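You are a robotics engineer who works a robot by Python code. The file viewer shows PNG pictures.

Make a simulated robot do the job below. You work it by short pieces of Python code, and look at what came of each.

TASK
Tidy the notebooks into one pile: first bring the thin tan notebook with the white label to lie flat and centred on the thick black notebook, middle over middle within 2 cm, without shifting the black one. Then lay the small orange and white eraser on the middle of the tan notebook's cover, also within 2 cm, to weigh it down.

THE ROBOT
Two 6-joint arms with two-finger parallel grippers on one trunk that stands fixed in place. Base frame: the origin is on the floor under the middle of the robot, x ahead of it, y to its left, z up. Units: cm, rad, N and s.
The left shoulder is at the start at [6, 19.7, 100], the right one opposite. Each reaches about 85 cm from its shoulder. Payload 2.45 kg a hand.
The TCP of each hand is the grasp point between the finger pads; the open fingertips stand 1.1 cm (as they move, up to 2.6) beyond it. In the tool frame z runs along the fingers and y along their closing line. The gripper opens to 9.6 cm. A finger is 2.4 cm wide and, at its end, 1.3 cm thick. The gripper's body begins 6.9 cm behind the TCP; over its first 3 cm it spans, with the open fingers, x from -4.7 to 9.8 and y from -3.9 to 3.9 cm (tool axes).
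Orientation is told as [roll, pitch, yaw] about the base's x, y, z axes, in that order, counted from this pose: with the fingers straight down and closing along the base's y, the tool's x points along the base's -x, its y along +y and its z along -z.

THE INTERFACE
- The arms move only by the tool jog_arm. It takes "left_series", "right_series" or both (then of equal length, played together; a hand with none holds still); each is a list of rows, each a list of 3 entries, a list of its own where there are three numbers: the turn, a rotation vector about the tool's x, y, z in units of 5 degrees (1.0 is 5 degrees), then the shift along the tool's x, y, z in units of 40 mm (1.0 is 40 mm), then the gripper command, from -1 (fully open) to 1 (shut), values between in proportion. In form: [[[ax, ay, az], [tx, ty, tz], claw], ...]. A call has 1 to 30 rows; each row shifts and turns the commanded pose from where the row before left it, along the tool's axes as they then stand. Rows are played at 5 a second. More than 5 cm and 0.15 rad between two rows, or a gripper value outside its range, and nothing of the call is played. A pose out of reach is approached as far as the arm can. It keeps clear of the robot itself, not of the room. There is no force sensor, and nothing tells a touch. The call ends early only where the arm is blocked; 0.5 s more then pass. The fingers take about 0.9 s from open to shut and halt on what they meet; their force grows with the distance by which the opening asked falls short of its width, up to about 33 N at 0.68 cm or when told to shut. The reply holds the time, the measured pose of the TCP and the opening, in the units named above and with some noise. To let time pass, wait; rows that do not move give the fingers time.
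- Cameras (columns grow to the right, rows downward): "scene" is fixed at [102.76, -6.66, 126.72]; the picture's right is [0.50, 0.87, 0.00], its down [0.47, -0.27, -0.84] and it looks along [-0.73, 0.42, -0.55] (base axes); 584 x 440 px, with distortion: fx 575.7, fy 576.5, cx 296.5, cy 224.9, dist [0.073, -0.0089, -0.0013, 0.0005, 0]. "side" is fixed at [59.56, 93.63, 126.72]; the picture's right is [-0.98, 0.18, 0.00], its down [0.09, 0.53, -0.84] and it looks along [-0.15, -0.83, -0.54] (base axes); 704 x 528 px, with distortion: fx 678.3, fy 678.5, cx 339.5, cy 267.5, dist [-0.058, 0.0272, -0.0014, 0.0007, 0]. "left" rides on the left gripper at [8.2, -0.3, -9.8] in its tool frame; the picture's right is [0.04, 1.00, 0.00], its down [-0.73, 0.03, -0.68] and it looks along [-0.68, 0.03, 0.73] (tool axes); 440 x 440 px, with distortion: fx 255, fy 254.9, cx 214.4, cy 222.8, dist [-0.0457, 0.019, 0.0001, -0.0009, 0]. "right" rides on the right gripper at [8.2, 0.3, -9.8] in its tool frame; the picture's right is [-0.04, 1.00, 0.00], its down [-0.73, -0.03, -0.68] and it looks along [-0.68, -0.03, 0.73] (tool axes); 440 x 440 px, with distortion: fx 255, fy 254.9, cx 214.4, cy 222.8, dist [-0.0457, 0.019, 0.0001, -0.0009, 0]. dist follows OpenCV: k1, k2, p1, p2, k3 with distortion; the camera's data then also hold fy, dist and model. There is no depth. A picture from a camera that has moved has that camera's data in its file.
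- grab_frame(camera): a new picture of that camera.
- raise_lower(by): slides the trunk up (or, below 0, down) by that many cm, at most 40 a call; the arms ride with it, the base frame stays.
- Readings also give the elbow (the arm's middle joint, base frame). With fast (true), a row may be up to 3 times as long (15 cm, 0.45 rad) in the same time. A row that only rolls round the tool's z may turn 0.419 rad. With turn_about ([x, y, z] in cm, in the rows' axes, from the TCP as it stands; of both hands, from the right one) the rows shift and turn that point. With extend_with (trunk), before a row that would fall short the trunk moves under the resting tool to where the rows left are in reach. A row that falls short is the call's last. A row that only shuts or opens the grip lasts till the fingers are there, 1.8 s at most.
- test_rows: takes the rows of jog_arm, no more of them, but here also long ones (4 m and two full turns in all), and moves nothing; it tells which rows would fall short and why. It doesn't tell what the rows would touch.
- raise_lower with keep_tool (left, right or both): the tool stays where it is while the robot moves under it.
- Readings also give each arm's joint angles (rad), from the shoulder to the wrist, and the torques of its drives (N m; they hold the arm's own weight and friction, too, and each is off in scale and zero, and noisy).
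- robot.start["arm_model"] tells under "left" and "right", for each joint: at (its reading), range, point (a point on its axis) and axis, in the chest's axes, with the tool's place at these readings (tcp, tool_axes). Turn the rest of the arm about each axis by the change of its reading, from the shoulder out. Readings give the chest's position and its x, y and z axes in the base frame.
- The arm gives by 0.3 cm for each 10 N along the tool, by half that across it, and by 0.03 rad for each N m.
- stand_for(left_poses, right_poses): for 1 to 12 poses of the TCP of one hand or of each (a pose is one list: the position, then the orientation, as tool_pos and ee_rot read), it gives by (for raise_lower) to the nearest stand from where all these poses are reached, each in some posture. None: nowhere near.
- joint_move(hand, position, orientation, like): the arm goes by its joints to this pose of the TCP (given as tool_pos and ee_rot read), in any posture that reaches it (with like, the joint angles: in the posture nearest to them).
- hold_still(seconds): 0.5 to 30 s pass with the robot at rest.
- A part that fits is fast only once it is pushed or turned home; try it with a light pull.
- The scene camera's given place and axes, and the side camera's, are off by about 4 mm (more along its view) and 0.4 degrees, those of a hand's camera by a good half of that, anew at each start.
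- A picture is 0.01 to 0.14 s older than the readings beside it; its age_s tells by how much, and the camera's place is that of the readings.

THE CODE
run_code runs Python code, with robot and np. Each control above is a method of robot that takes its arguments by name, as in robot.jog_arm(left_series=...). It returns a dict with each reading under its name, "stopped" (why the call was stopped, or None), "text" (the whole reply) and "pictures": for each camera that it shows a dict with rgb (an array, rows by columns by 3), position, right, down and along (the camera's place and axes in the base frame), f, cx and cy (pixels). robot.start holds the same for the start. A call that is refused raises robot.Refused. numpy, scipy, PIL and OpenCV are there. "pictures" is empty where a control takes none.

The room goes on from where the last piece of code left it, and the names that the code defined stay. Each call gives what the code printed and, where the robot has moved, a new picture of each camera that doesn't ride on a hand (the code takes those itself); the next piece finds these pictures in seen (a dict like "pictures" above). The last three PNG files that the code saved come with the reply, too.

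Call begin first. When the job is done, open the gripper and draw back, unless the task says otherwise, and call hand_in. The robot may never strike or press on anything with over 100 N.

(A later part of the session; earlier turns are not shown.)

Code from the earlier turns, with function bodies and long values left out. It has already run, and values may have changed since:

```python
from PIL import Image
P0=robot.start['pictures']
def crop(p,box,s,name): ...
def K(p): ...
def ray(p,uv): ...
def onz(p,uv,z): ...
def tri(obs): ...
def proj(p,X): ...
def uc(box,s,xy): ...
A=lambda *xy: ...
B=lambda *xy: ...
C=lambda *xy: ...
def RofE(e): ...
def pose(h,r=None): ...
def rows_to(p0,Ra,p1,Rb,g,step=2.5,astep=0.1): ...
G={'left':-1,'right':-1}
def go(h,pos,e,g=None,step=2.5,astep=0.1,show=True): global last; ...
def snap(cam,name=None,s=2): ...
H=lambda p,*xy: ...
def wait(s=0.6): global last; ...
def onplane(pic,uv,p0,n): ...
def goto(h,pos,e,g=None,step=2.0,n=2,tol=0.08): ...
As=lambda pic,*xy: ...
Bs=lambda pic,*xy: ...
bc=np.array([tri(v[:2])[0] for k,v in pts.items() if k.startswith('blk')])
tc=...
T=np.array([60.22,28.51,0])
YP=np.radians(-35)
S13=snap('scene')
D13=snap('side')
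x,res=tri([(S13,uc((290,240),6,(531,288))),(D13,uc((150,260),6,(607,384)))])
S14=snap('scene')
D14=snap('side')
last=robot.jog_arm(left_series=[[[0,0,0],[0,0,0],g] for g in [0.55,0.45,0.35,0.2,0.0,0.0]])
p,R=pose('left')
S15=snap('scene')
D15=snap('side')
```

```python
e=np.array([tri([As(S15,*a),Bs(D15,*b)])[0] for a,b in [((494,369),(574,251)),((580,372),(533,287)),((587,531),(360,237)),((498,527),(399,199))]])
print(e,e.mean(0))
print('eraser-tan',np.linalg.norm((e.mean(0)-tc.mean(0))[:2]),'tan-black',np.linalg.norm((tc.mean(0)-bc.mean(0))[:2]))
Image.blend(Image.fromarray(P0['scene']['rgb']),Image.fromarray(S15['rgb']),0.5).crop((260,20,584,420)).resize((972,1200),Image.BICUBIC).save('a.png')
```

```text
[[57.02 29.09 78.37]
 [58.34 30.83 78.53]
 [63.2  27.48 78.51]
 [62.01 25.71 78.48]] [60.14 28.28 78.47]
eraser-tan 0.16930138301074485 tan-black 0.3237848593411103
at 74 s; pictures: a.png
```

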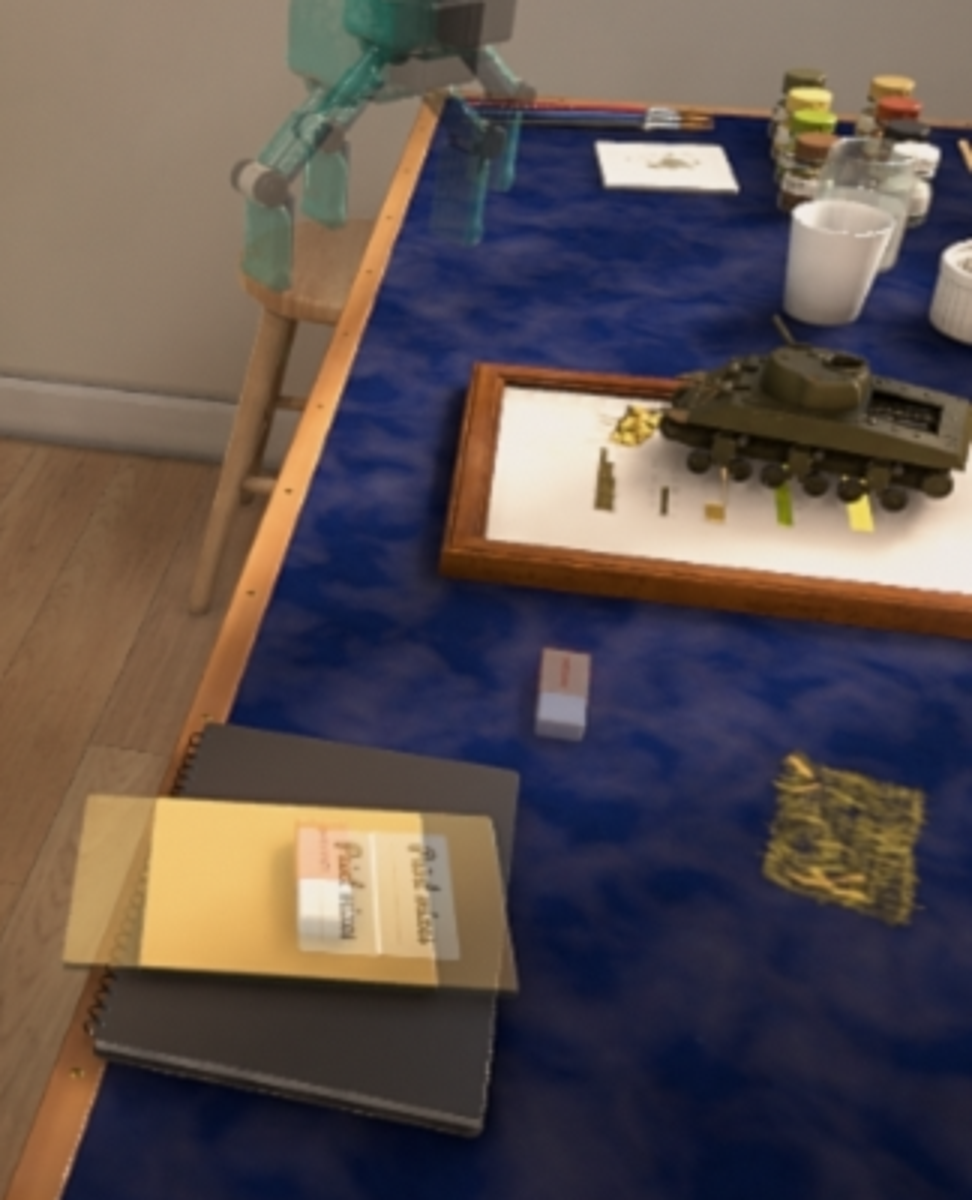

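Request:
hand_in()

```text
Handed in.
```

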